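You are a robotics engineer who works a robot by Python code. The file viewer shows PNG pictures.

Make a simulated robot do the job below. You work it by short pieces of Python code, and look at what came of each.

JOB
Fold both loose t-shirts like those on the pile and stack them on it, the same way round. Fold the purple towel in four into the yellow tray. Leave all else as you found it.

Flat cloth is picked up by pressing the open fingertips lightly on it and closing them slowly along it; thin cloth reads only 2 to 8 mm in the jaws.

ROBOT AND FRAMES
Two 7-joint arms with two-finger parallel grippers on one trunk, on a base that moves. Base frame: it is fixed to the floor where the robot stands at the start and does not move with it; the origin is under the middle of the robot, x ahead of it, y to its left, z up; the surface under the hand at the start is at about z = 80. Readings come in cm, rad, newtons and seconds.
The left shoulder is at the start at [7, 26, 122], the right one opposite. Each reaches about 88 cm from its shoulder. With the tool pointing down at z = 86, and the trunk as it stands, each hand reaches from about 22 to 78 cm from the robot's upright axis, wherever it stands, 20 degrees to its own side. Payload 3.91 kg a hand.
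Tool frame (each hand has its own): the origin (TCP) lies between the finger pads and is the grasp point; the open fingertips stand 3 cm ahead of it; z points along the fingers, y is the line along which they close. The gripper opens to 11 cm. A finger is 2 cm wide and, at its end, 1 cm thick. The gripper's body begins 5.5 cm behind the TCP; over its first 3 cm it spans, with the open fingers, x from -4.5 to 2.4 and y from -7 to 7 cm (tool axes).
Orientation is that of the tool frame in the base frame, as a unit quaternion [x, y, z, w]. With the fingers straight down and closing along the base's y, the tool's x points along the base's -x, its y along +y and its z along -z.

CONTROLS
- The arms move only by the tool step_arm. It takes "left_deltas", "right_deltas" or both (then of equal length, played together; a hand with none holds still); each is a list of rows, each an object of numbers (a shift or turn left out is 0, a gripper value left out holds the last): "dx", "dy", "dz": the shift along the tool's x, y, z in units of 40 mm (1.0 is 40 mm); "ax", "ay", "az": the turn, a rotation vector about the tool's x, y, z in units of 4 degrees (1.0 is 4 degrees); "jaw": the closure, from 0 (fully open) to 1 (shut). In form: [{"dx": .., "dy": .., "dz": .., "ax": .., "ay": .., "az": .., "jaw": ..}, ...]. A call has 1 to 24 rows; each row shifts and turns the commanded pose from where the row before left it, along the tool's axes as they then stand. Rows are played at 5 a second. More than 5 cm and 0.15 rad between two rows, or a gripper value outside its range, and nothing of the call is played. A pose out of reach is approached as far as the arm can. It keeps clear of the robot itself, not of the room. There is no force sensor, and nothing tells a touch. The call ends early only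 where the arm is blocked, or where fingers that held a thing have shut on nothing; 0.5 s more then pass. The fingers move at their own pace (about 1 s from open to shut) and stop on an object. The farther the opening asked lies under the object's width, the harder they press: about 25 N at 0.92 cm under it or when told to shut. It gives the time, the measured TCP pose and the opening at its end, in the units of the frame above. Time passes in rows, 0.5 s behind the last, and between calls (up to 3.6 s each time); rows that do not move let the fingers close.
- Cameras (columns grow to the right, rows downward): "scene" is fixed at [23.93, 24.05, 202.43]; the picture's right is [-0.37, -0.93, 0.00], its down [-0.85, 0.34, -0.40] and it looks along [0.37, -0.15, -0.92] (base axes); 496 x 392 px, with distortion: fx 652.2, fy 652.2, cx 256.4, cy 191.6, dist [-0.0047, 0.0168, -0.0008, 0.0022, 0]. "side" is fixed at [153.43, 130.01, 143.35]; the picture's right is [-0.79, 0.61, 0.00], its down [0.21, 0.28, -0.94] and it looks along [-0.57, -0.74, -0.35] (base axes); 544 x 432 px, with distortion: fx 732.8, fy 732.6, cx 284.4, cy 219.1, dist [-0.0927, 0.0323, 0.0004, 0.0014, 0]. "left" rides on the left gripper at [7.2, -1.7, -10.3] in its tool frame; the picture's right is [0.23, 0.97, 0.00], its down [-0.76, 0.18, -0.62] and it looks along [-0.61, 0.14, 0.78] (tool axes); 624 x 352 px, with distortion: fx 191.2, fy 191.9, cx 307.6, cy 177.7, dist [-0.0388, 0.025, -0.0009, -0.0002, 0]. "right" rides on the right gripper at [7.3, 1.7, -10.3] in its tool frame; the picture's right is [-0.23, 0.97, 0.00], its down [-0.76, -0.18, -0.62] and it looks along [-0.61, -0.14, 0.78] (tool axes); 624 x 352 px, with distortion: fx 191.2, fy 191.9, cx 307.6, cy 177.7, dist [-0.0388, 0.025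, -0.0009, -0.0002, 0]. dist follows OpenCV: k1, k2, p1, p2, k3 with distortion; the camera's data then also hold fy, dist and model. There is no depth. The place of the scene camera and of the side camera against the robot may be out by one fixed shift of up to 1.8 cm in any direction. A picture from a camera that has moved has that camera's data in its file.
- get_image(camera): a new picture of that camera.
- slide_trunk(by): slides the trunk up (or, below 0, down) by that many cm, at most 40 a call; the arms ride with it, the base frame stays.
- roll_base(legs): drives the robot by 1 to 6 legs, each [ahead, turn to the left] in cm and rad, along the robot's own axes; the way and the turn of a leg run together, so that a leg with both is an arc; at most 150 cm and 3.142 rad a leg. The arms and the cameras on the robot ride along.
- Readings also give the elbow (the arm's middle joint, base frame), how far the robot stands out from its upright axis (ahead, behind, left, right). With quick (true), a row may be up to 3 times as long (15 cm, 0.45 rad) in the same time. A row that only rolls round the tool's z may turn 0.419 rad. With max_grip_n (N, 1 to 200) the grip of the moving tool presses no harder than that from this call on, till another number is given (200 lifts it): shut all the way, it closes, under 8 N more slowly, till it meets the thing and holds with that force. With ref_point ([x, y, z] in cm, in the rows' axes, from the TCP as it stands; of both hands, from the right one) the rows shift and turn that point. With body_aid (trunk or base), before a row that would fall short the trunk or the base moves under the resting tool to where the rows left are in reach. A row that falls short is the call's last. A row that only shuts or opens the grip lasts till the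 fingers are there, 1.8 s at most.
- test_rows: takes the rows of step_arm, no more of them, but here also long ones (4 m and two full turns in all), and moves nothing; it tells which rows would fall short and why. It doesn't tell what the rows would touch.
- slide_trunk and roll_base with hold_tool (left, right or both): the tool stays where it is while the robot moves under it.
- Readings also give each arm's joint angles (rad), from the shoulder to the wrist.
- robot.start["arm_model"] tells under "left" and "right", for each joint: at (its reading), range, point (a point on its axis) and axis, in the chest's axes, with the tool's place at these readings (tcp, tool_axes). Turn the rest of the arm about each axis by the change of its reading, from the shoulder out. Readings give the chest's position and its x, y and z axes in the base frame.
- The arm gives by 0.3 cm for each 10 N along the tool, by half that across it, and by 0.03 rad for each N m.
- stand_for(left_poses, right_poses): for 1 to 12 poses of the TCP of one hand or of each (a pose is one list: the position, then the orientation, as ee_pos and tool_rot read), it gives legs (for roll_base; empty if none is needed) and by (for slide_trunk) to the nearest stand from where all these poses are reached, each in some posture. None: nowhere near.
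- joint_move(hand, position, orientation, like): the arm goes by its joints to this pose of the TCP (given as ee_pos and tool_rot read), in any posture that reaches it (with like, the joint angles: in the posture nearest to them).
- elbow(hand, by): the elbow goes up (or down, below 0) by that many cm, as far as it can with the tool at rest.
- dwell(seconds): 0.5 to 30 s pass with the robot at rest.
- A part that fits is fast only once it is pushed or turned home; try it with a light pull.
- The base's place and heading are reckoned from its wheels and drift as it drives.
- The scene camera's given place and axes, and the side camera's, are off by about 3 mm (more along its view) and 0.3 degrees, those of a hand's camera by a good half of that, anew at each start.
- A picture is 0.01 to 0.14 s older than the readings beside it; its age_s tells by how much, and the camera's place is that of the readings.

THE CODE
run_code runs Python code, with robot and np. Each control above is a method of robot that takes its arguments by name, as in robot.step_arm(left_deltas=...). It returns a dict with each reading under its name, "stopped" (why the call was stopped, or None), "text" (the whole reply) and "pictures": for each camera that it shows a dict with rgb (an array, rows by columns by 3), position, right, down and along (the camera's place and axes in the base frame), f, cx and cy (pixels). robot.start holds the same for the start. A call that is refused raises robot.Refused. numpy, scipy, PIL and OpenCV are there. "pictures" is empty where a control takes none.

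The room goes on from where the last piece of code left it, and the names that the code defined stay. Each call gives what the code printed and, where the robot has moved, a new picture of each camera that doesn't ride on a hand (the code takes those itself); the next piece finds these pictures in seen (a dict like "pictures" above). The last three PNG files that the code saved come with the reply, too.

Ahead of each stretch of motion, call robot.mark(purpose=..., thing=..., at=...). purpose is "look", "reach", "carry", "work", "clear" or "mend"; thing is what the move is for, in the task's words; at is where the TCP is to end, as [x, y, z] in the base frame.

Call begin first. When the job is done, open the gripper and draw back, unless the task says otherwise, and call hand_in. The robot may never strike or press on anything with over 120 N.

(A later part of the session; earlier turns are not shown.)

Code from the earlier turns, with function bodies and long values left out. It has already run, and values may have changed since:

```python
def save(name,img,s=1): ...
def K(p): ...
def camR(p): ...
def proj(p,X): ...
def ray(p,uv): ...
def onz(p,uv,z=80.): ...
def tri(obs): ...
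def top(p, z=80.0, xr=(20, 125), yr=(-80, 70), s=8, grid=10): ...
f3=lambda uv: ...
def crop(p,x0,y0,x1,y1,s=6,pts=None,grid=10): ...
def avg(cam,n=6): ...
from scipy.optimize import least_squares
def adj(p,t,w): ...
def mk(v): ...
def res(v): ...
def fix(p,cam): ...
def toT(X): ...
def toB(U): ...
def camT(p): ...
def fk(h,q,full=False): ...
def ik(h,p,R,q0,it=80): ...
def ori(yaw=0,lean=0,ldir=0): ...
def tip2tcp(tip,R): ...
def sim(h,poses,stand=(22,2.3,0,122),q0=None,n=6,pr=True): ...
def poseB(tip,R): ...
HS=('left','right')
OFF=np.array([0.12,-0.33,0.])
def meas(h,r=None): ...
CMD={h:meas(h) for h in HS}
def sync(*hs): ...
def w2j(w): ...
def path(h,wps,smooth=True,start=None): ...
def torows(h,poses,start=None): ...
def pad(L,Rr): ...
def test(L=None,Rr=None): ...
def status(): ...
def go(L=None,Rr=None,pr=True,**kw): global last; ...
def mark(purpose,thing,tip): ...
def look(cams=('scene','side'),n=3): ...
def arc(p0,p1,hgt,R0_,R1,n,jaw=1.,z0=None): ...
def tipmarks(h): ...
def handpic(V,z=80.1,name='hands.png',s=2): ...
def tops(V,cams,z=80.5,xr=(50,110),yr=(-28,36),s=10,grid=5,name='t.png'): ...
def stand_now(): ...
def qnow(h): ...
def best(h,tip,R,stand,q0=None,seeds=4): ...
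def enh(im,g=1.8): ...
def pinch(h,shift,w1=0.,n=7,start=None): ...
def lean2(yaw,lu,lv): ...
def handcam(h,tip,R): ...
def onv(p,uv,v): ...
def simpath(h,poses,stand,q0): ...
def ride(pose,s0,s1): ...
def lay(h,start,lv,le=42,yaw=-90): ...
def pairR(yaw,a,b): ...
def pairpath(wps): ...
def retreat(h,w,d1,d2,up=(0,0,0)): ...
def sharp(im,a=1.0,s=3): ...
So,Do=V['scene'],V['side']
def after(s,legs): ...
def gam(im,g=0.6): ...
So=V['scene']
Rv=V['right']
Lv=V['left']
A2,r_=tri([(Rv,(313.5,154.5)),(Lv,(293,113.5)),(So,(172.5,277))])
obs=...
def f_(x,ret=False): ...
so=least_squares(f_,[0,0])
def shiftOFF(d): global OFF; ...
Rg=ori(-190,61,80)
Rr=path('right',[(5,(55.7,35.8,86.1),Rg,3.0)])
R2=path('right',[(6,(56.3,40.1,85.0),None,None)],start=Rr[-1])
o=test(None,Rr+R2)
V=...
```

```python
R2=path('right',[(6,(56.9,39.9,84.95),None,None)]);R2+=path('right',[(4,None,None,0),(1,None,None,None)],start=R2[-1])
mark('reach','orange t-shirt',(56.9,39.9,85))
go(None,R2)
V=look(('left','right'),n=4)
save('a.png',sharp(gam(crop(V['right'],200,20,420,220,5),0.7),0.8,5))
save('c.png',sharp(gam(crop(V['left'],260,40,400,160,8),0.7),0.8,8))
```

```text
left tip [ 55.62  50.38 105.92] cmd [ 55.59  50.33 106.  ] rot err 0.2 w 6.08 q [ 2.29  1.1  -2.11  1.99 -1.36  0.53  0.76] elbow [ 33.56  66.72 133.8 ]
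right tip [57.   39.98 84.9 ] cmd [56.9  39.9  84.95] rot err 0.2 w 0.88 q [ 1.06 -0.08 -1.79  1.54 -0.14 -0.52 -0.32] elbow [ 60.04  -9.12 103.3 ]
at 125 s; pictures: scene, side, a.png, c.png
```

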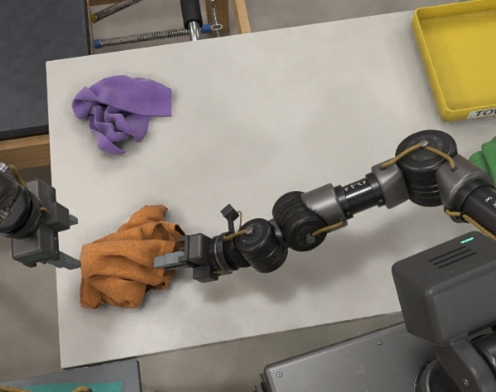

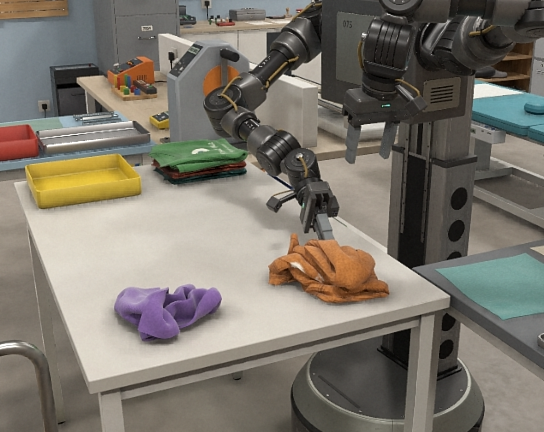

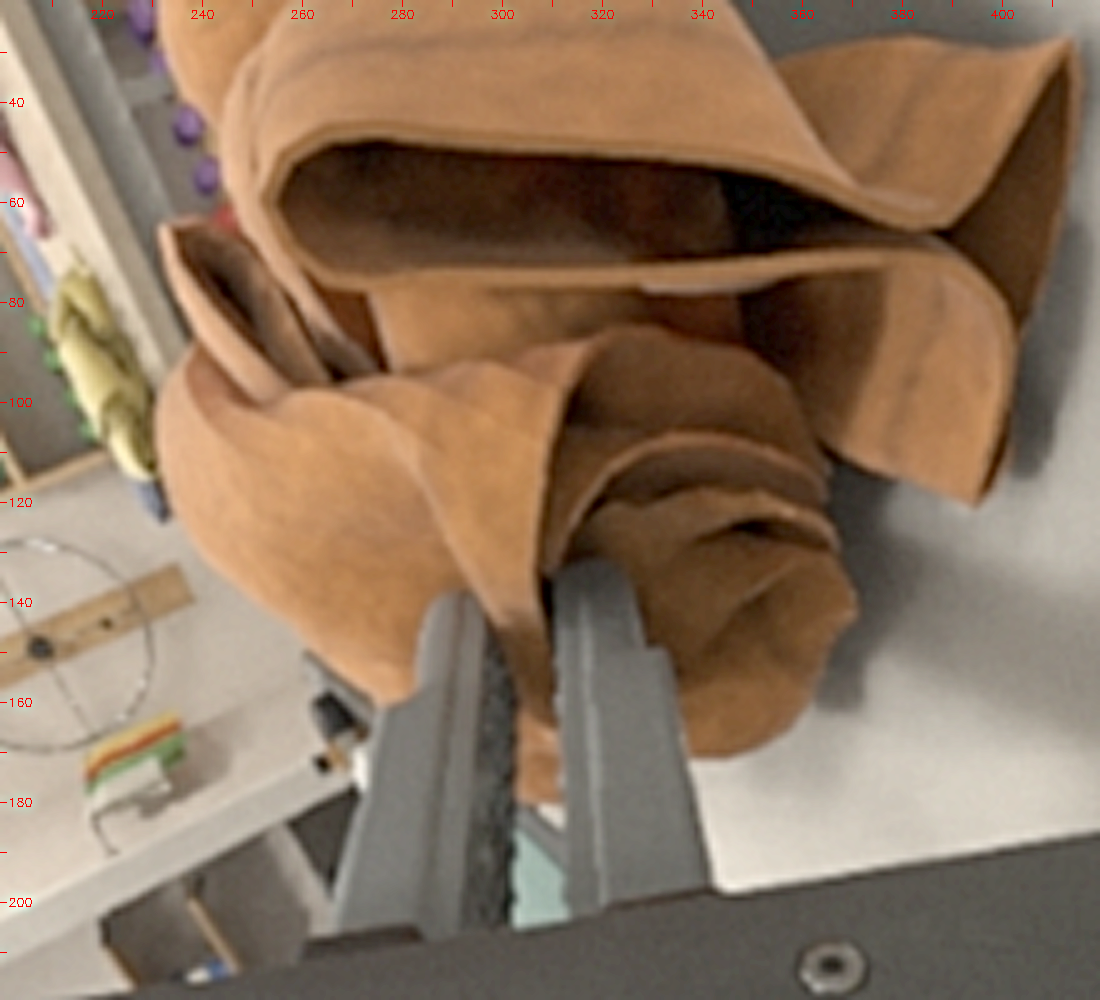

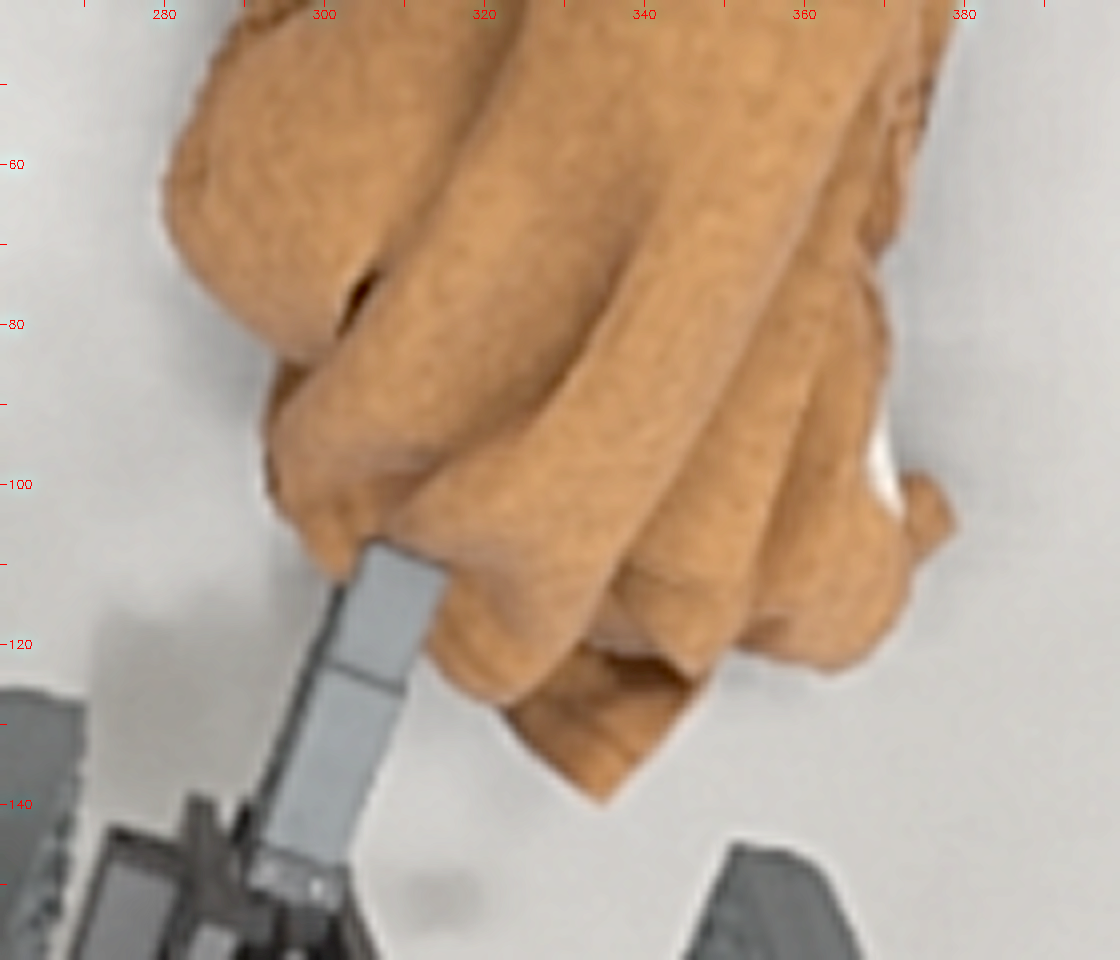

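```python
Rr=path('right',[(6,(59,38,99),ori(-190,55,80),None),(7,(64,27,119),ori(-188,55,75),None),(8,(68,12,135),ori(-185,60,70),None)])
o=test(None,Rr);e,el,qs=simpath('right',Rr,stand_now(),qnow('right'));print(el[-1],qs[-1])
if 'every row' in o['text']:
    mark('work','orange t-shirt',(68,12,135))
    go(None,Rr)
```

```text
right rows 21 max step [3.62 0.02]
every row is in reach
[ 60.31 -31.96 137.08] [ 1.98  0.55 -1.06  1.95 -1.13  0.12  0.35]
left tip [ 55.64  50.36 105.92] cmd [ 55.59  50.33 106.  ] rot err 0.2 w 6.08 q [ 2.29  1.1  -2.11  2.   -1.36  0.52  0.76] elbow [ 33.56  66.72 133.9 ]
right tip [ 68.13  12.09 135.01] cmd [ 68.  12. 135.] rot err 0.2 w 0.88 q [ 2.    0.56 -1.09  1.95 -1.11  0.12  0.35] elbow [ 60.61 -32.72 137.5 ]
at 129 s; pictures: scene, side
```

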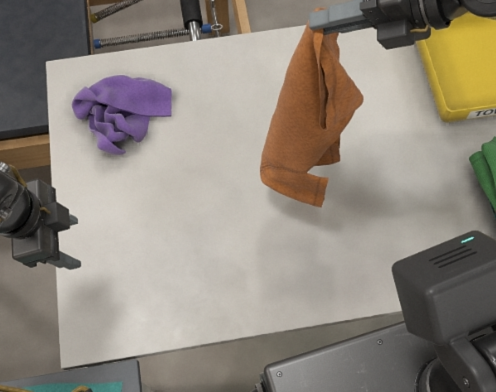

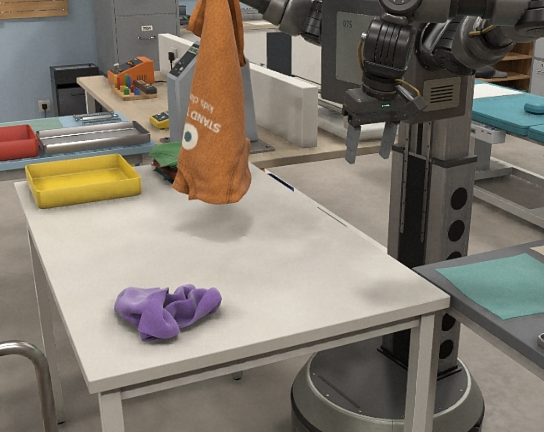

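```python
V=look(('left','right','side','scene'),n=2)
save('hands.png',np.vstack([V['left']['rgb'],V['right']['rgb']]),2)
save('b.png',sharp(gam(crop(V['side'],130,0,330,260,5),0.75),0.6,5))
save('a.png',sharp(gam(crop(V['scene'],180,30,440,290,4),0.75),0.6,4))
```

```text
at 134 s; pictures: hands.png, b.png, a.png
```

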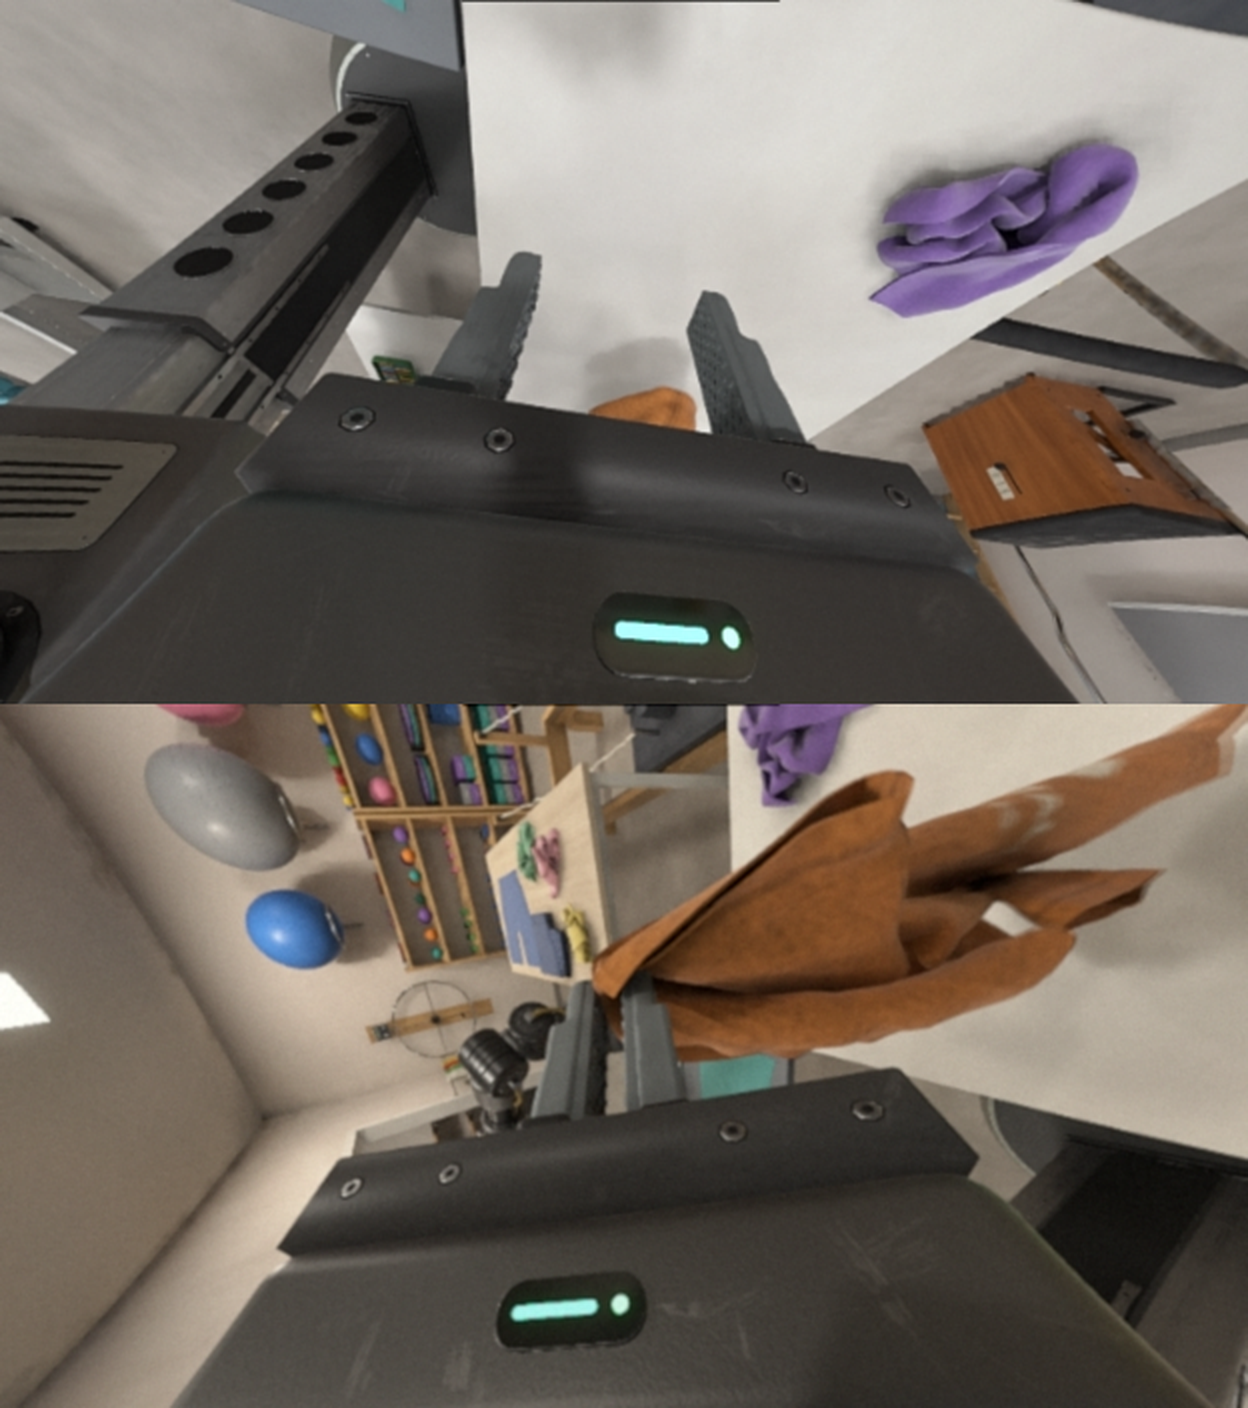

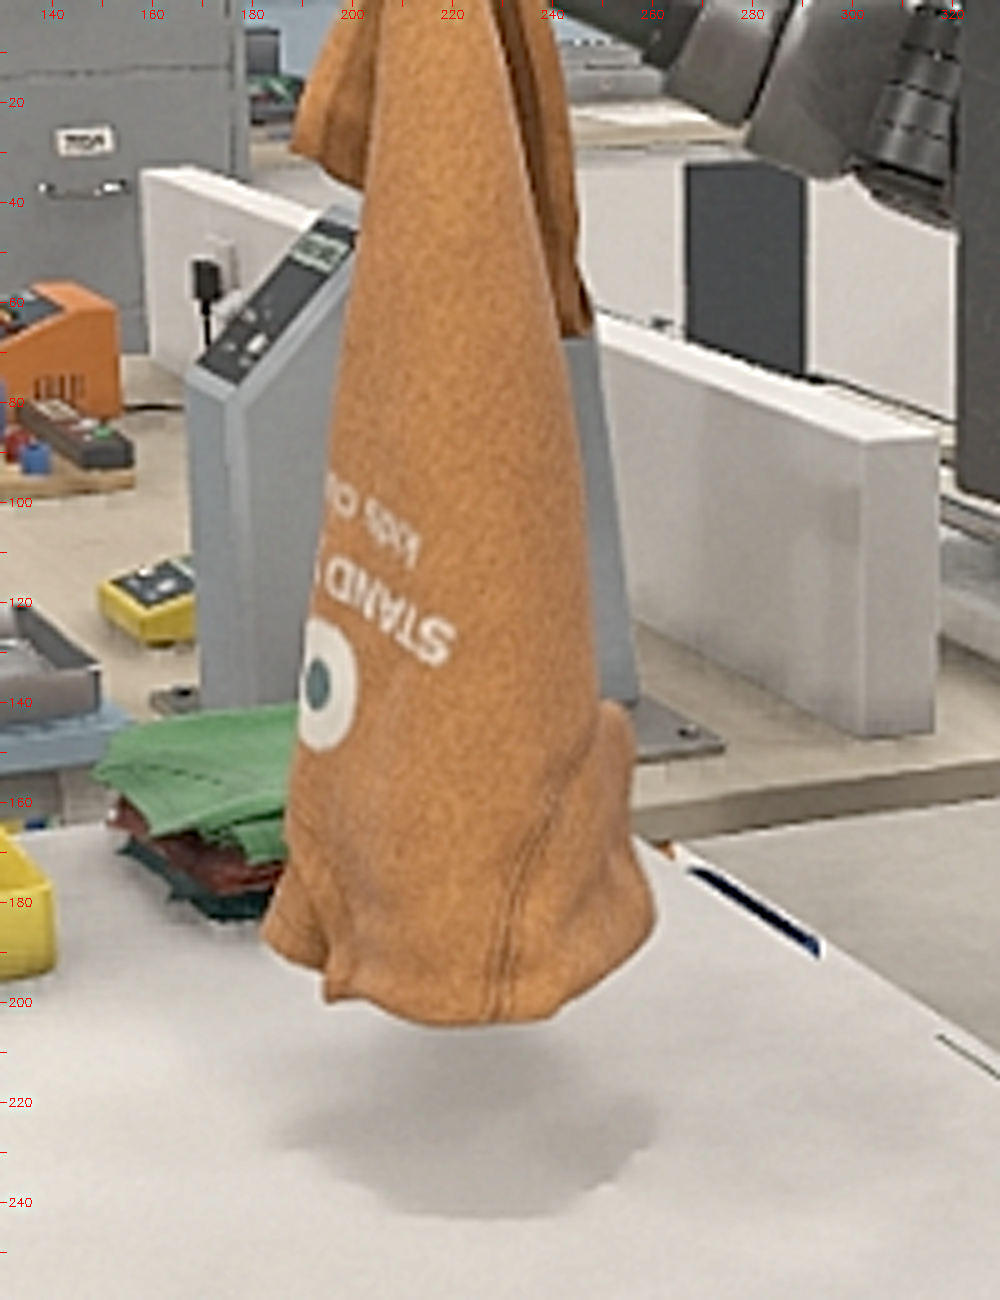

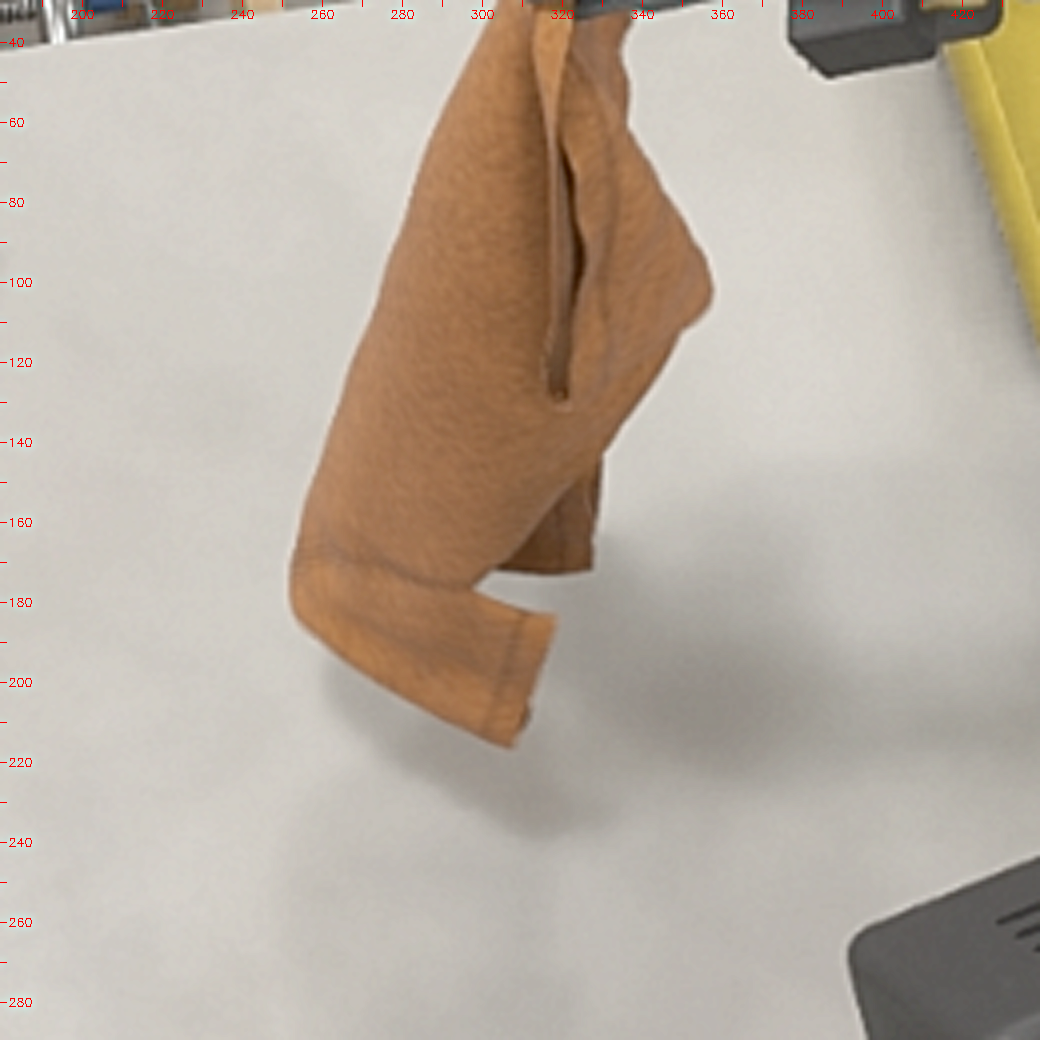

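```python
import time
def reachmap(h,zt,tipz=81,R=None):
    R=ori(-150) if R is None else R
    xs=np.arange(16,84,4);ys=np.arange(-30,31,3);M=np.zeros((len(xs),len(ys)))
    for i,x in enumerate(xs):
        q=np.array([1.6,0.4,-2.1,1.8,-1.0,0,0.5])
        for j,y in list(enumerate(ys))[::-1]:
            q1,ep,er,_=ik(h,tip2tcp([x,y,tipz],R)-[0,0,zt],R,q,it=40);M[i,j]=ep+10*er
            if M[i,j]<0.5 and q1[3]>0.3:q=q1
    return xs,ys,M
t0=time.time()
for zt in (112,122,132,142):
    xs,ys,M=reachmap('left',zt)
    print(zt,' '.join('%d:%s'%(x,(ys[M[i]<0.4].min() if (M[i]<0.4).any() else '-')) for i,x in enumerate(xs)))
print(time.time()-t0)
```

```text
112 16:- 20:0 24:-6 28:-9 32:-12 36:-12 40:-12 44:-12 48:-12 52:-12 56:-9 60:-6 64:-3 68:6 72:- 76:- 80:-
122 16:- 20:0 24:-6 28:-9 32:-12 36:-12 40:-12 44:-12 48:-12 52:-9 56:-6 60:-3 64:0 68:9 72:- 76:- 80:-
132 16:-3 20:-6 24:-9 28:-12 32:-12 36:-12 40:-12 44:-12 48:-9 52:-9 56:-3 60:0 64:9 68:- 72:- 76:- 80:-
142 16:-21 20:-18 24:-18 28:-18 32:-15 36:-15 40:-12 44:-12 48:-9 52:-6 56:3 60:12 64:- 68:- 72:- 76:- 80:-
9.64250898361206
at 134 s; pictures: none, as the robot has not moved
```

```python
V=look(('right','side','scene'),n=4)
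B1,r1=tri([(V['scene'],(319.5,130)),(V['side'],(246,66))]);print(B1,r1,proj(V['right'],B1))
B2,r2=tri([(V['right'],(455,36)),(V['side'],(188,30))]);print(B2,r2,proj(V['scene'],B2))
print('elbow of seam',[onz(V['scene'],(357,102),z)[0] for z in (105,110,115,120)])
save('a.png',sharp(gam(crop(V['right'],280,0,624,200,4,proj(V['right'],[B1,B2])),0.7),0.6,4))
save('b.png',np.hstack([sharp(gam(crop(V['scene'],285,0,375,150,7,proj(V['scene'],[B1,B2])),0.75),0.6,7),sharp(gam(crop(V['side'],175,0,265,150,7,proj(V['side'],[B1,B2])),0.75),0.6,7)]))
```

```text
[ 62.68  10.97 117.25] [0.02 0.02] [[440.18 158.44]]
[ 74.1    6.96 125.12] [0.1 0.1] [[335.72  29.61]]
elbow of seam [array([ 73.32,   1.06, 105.  ]), array([ 70.49,   2.46, 110.  ]), array([ 67.65,   3.85, 115.  ]), array([ 64.82,   5.25, 120.  ])]
at 136 s; pictures: a.png, b.png
```

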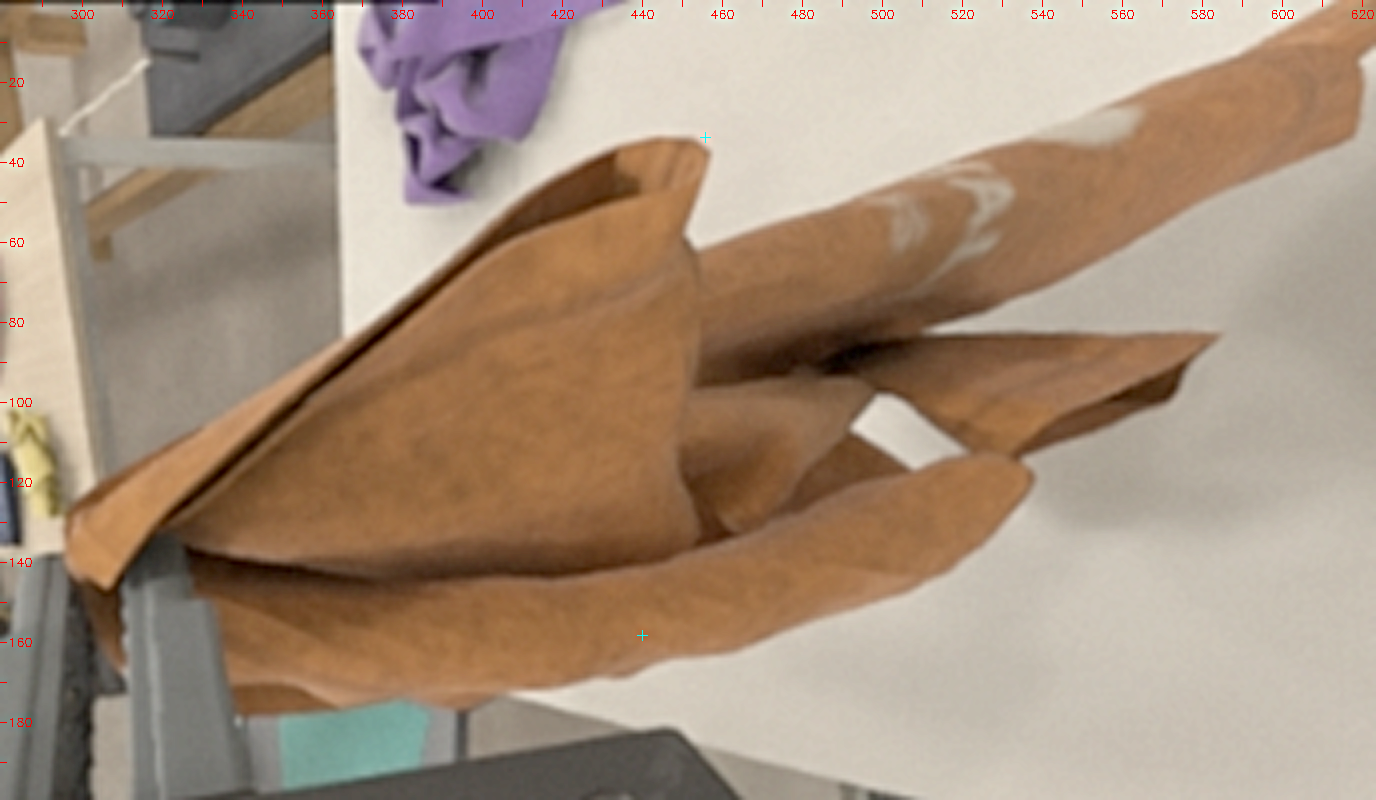

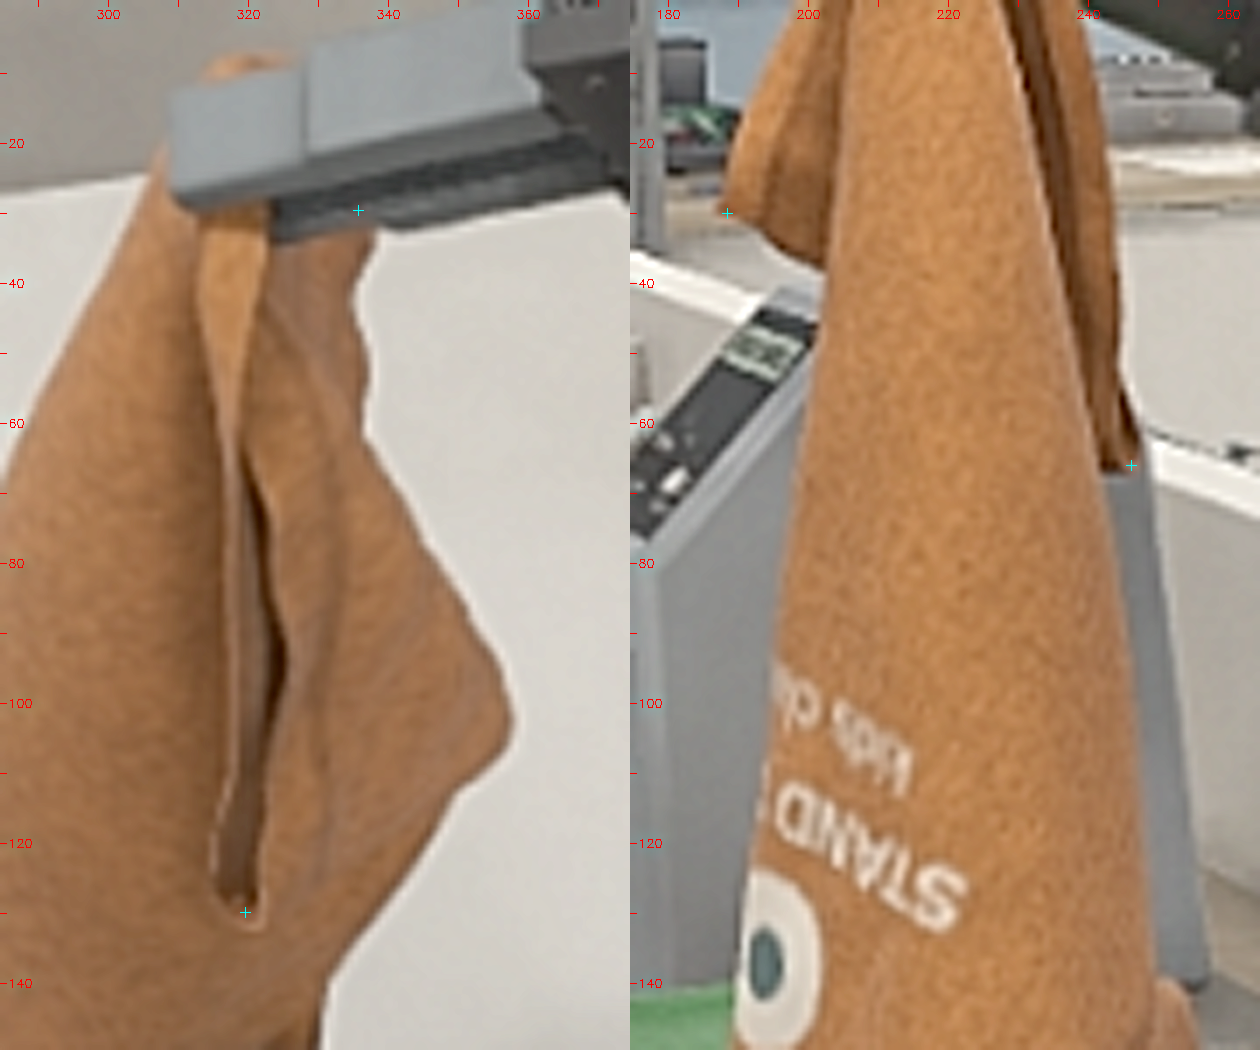

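```python
for hd,ln in ((-50,70),(-60,70),(-45,60),(-65,60)):
    Rg=ori(hd,ln,hd);tp=B1+[0,0,1.3]-9*Rg[:,2]
    L=path('left',[(14,tp,Rg,4.0),(4,B1+[0,0,1.3]+2*Rg[:,2],None,None)])
    e,el,qs=simpath('left',L,stand_now(),qnow('left'));print(hd,ln,tp,e.max().round(2),qs[13],qs[-1],el[13])
Rg=ori(-55,68,-55);tp=B1+[0,0,1.3]-9*Rg[:,2]
L=path('left',[(14,tp,Rg,4.0)]);L2=path('left',[(4,B1+[0,0,1.3]+2*Rg[:,2],None,None)],start=L[-1])
o=test(L+L2)
```

```text
-50 70 [ 57.24  17.45 121.62] 4.37 [ 2.56  0.73 -2.38  2.48  0.   -0.21  2.15] [ 2.27  0.44 -2.23  2.44  0.03 -0.68  2.15] [ 36.55  58.99 145.7 ]
-60 70 [ 58.45  18.29 121.62] 0.97 [ 2.43  0.86 -2.31  2.48  0.   -0.14  1.96] [ 2.19  0.54 -2.2   2.36  0.07 -0.42  1.96] [ 36.7   62.51 140.98]
-45 60 [ 57.17  16.48 123.05] 2.83 [ 2.87  0.45 -2.51  2.48  0.   -0.18  2.53] [ 2.57  0.2  -2.42  2.41  0.02 -0.56  2.53] [ 31.46  49.25 155.19]
-65 60 [ 59.39  18.03 123.05] 0.0 [ 2.16  0.89 -1.69  2.38 -0.53  0.09  2.11] [ 2.    0.6  -1.73  2.28 -0.47 -0.17  2.06] [ 39.8   63.2  136.62]
left rows 18 max step [3.46 0.08]
left hand would fall short: row 13, 14 (row 13: joint 4 at its end (1 is at the shoulder); short by 1.6 cm and 0.07 rad; another posture of the arm reaches the last pose; with body_aid the robot looks for a place from which the rows are in reach)
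at 136 s; pictures: scene, side
```

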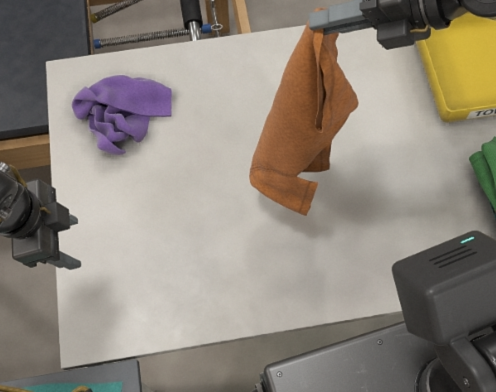

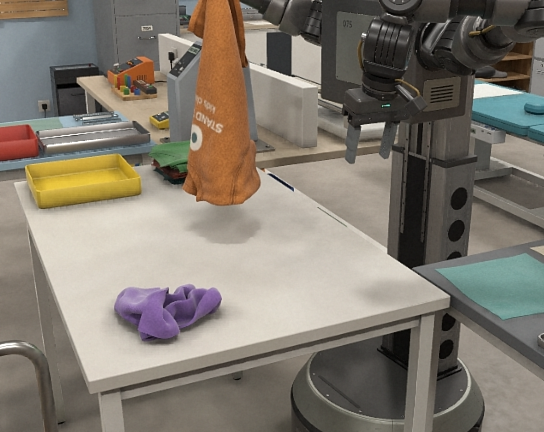

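```python
d=ray(V['side'],(225,203))[0];print('lowest',[V['side']['position']+d*(v_-V['side']['position'][1])/d[1] for v_ in (12,16,20)])
sh=np.array([6,-2,-3.])
Rr=path('right',[(12,CMD['right'][0]+sh,None,None)])
B1n=B1+sh
Rg=ori(-55,68,-55);tp=B1n+[0,0,1.3]-9*Rg[:,2]
L=path('left',[(14,tp,Rg,4.0)]);L2=path('left',[(4,B1n+[0,0,1.3]+2*Rg[:,2],None,None)],start=L[-1])
o=test(L+L2,Rr)
if 'every row' in o['text']:
    mark('reach','orange t-shirt',tp)
    go(L,Rr)
```

```text
lowest [array([68.79, 12.  , 87.  ]), array([70.27, 16.  , 88.51]), array([71.75, 20.  , 90.02])]
left rows 18 max step [3.46 0.08]
right rows 18 max step [0.77 0.  ]
every row is in reach
left tip [ 63.9   15.83 118.87] cmd [ 63.89  15.8  118.92] rot err 0.3 w 4.02 q [ 1.97  0.81 -1.74  2.41 -0.41 -0.34  2.04] elbow [ 44.92  60.97 132.7 ]
right tip [ 74.11  10.08 131.97] cmd [ 74.  10. 132.] rot err 0.2 w 0.88 q [ 1.9   0.6  -1.13  1.83 -1.07  0.14  0.14] elbow [ 61.41 -34.08 134.1 ]
at 140 s; pictures: scene, side
```

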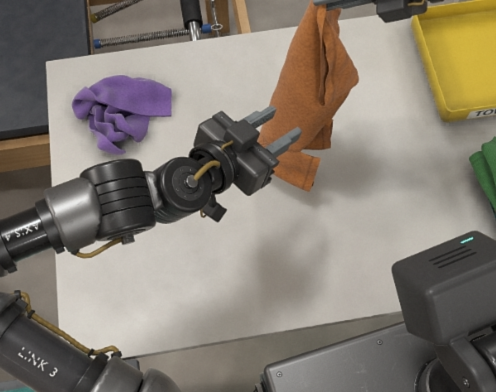

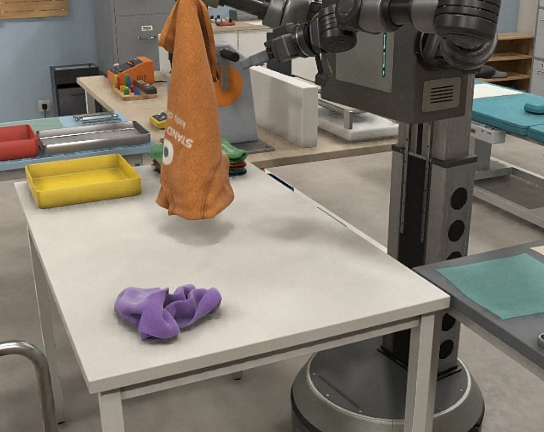

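```python
V=look(('left','right','side','scene'),n=1)
save('a.png',sharp(gam(crop(V['left'],130,0,500,230,3,proj(V['left'],[B1n])),0.7),0.6,3))
save('b.png',np.hstack([sharp(gam(crop(V['scene'],260,0,390,150,6,proj(V['scene'],[B1n])),0.75),0.6,6),sharp(gam(crop(V['side'],160,0,290,150,6,proj(V['side'],[B1n])),0.75),0.6,6)]))
```

```text
at 141 s; pictures: a.png, b.png
```

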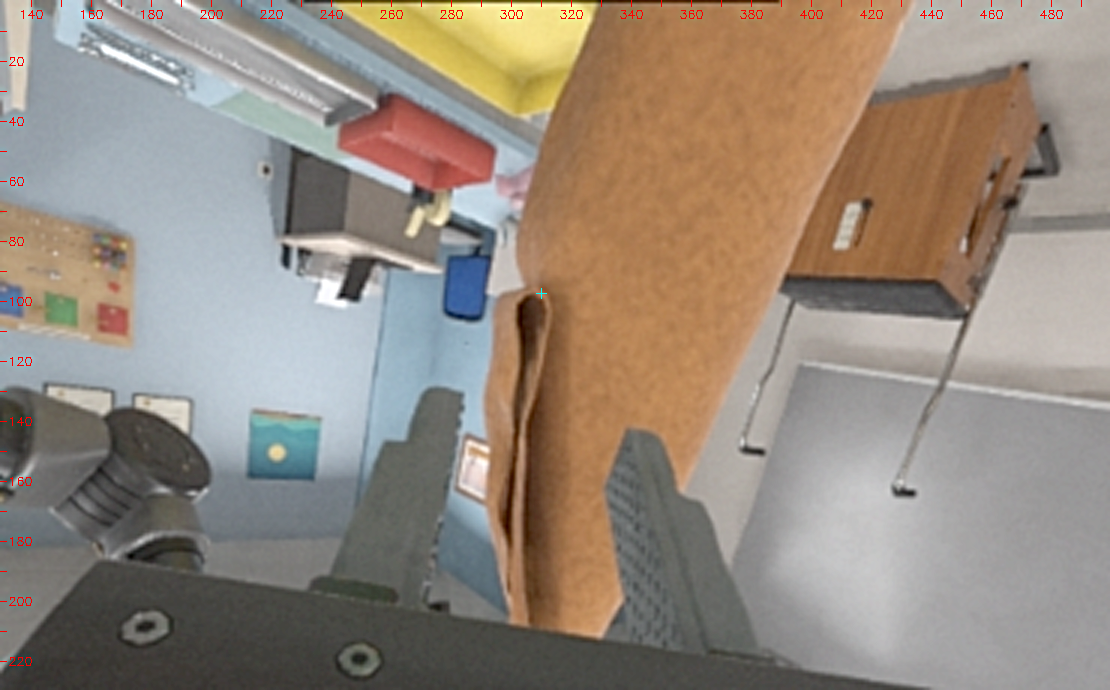

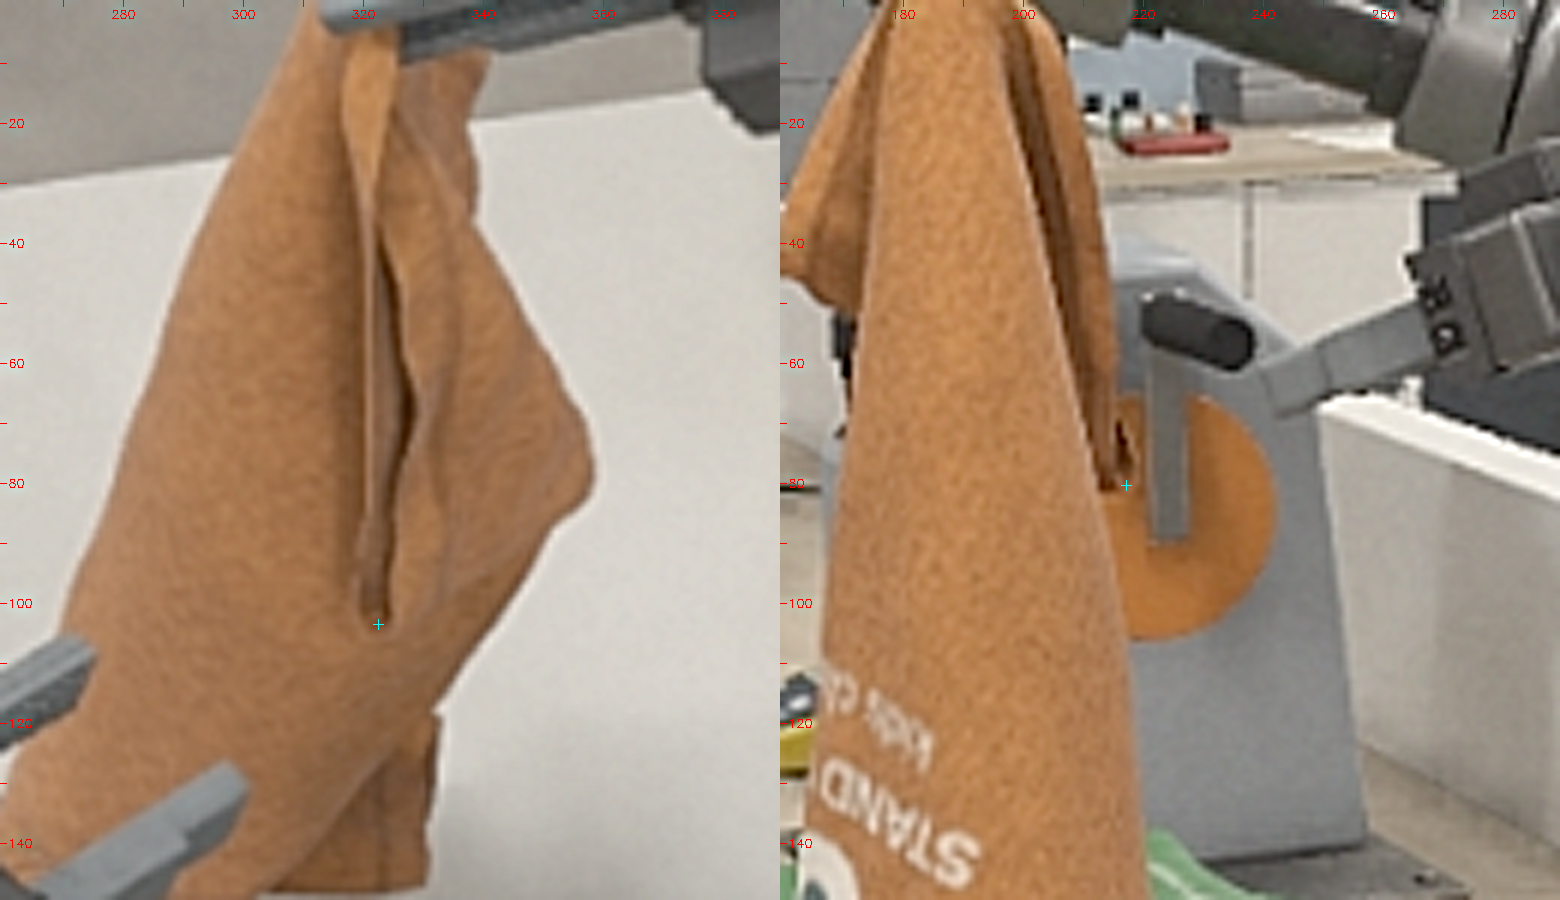

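```python
ims=[];ts=[]
for i in range(8):
    for k in range(2): r=robot.get_image(camera='left')
    ims.append(crop(r['pictures']['left'],285,80,335,150,3,grid=0));ts.append(r.get('t'))
print(ts)
V=look(('left','side','scene'),n=2)
save('a.png',sharp(gam(np.hstack(ims),0.7),0.6,3))
save('b.png',np.hstack([sharp(gam(crop(V['scene'],300,60,370,120,8),0.75),0.6,6),sharp(gam(crop(V['side'],190,40,240,100,8),0.75),0.6,6),sharp(gam(crop(V['left'],280,75,335,135,8),0.75),0.6,6)]))
```

```text
[None, None, None, None, None, None, None, None]
at 141 s; pictures: a.png, b.png
```

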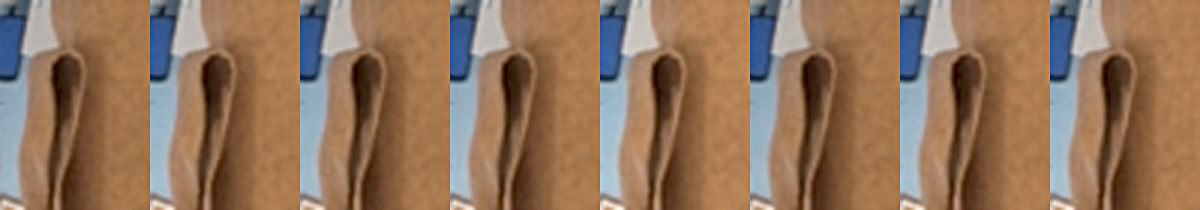

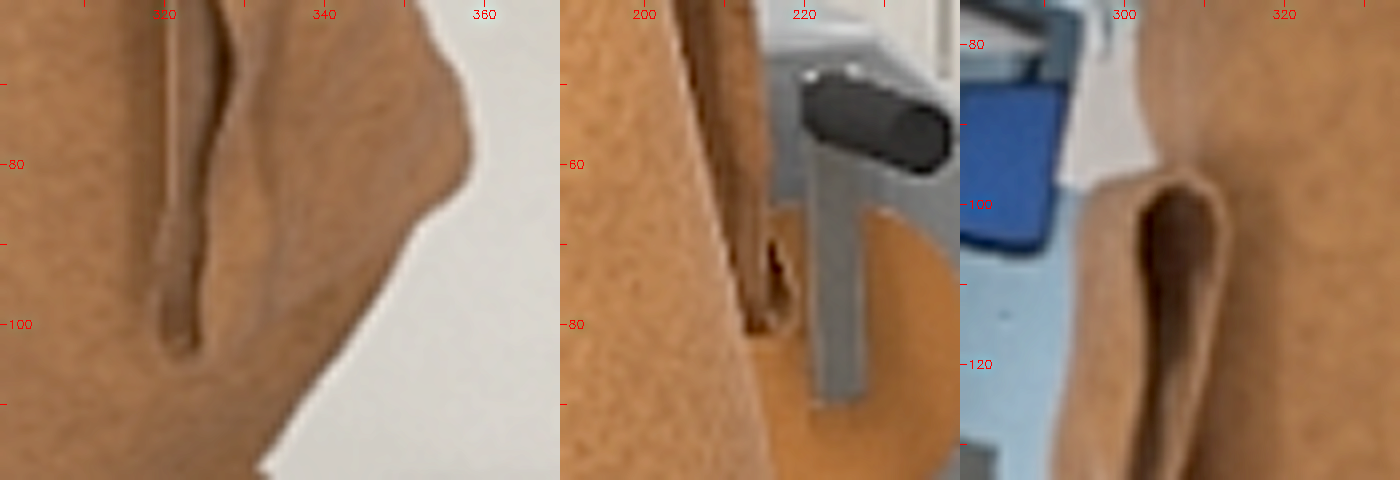

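```python
B1,r1=tri([(V['scene'],(322,104)),(V['side'],(216.5,81)),(V['left'],(307,96.5))]);print(B1,r1)
for uv in [(333,99),(345,90),(358,80)]:
    for uvl in [(298,97.5),(294,100)]:
        print(uv,uvl,tri([(V['scene'],uv),(V['left'],uvl)]))
print('hem 3cm up',tri([(V['scene'],(322.5,88)),(V['left'],(305.5,121))]))
print('main fold',tri([(V['scene'],(345,92)),(V['left'],(302,84))]))
```

```text
[ 68.65   8.83 114.15] [0.21 0.15 0.25]
(333, 99) (298, 97.5) (array([ 68.77,   7.1 , 114.49]), array([0.32, 0.32]))
(333, 99) (294, 100) (array([ 68.37,   7.16, 114.95]), array([0.45, 0.45]))
(345, 90) (298, 97.5) (array([ 70.31,   4.87, 114.17]), array([0.25, 0.25]))
(345, 90) (294, 100) (array([ 69.86,   4.94, 114.68]), array([0.39, 0.39]))
(358, 80) (298, 97.5) (array([ 72.04,   2.38, 113.82]), array([0.18, 0.18]))
(358, 80) (294, 100) (array([ 71.53,   2.48, 114.39]), array([0.34, 0.34]))
hem 3cm up (array([ 69.4 ,   8.78, 117.  ]), array([0.42, 0.42]))
main fold (array([ 70.95,   4.43, 112.33]), array([0.33, 0.33]))
at 141 s; pictures: none, as the robot has not moved
```

```python
Rg=ori(-63,76,-63);tg=np.array([69.8,6.75,115.25])
L=path('left',[(5,tg-5.0*Rg[:,2],Rg,3.0),(5,tg,None,None)])
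o=test(L)
if 'every row' in o['text']:
    mark('reach','orange t-shirt',tg)
    go(L)
    V=look(('left','side','scene'),n=2)
    save('b.png',np.hstack([sharp(gam(crop(V['scene'],290,50,370,130,6),0.75),0.6,6),sharp(gam(crop(V['side'],180,30,260,110,6),0.75),0.6,6),sharp(gam(crop(V['left'],265,100,361,196,5),0.75),0.6,6)]))
```

```text
left rows 10 max step [1.54 0.04]
every row is in reach
left tip [ 69.87   6.82 115.17] cmd [ 69.8    6.75 115.25] rot err 0.2 w 3.04 q [ 1.69  0.58 -1.73  2.13 -0.13 -0.29  1.68] elbow [ 52.59  54.74 125.5 ]
right tip [ 74.13  10.08 131.97] cmd [ 74.  10. 132.] rot err 0.2 w 0.88 q [ 1.9   0.6  -1.13  1.83 -1.07  0.14  0.14] elbow [ 61.41 -34.08 134.1 ]
at 145 s; pictures: scene, side, b.png
```

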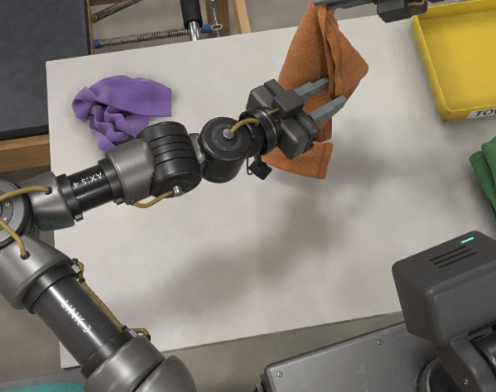

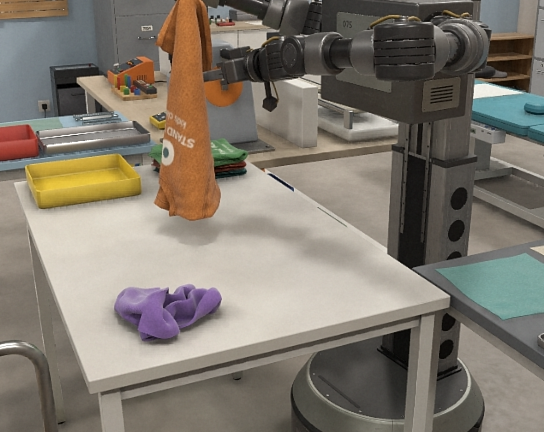

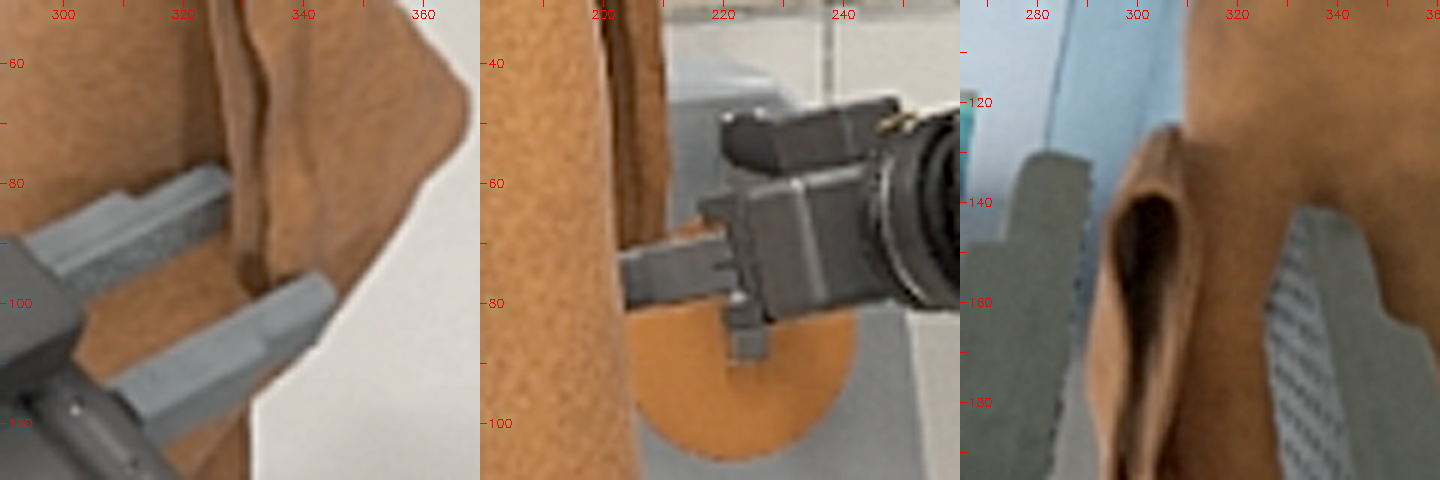

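```python
p,R=CMD['left']
def intool(h,X):
    p,R=meas(h);return (np.array(X)-p)@R
c,_=tri([(V['scene'],(331.5,97.5)),(V['left'],(303,138))]);print(c,_,intool('left',c))
L=path('left',[(2,p+R@[0,-0.5,0],None,1.9),(3,p+R@[0,-0.7,1.0],None,None)])
mark('reach','orange t-shirt',L[-1][0])
go(L)
V=look(('left','side','scene'),n=2)
save('b.png',np.hstack([sharp(gam(crop(V['scene'],290,50,370,130,6),0.75),0.6,6),sharp(gam(crop(V['side'],180,30,260,110,6),0.75),0.6,6),sharp(gam(crop(V['left'],265,100,361,196,5),0.75),0.6,6)]))
```

```text
[ 69.13   7.27 114.45] [0.29 0.29] [ 0.87 -0.45 -0.55]
left tip [ 69.71   5.59 114.91] cmd [ 69.62   5.57 115.01] rot err 0.2 w 1.92 q [ 1.68  0.55 -1.73  2.12 -0.14 -0.33  1.69] elbow [ 53.31  53.77 125.3 ]
right tip [ 74.12  10.07 131.96] cmd [ 74.  10. 132.] rot err 0.2 w 0.88 q [ 1.9   0.6  -1.13  1.83 -1.07  0.14  0.14] elbow [ 61.41 -34.08 134.1 ]
at 147 s; pictures: scene, side, b.png
```

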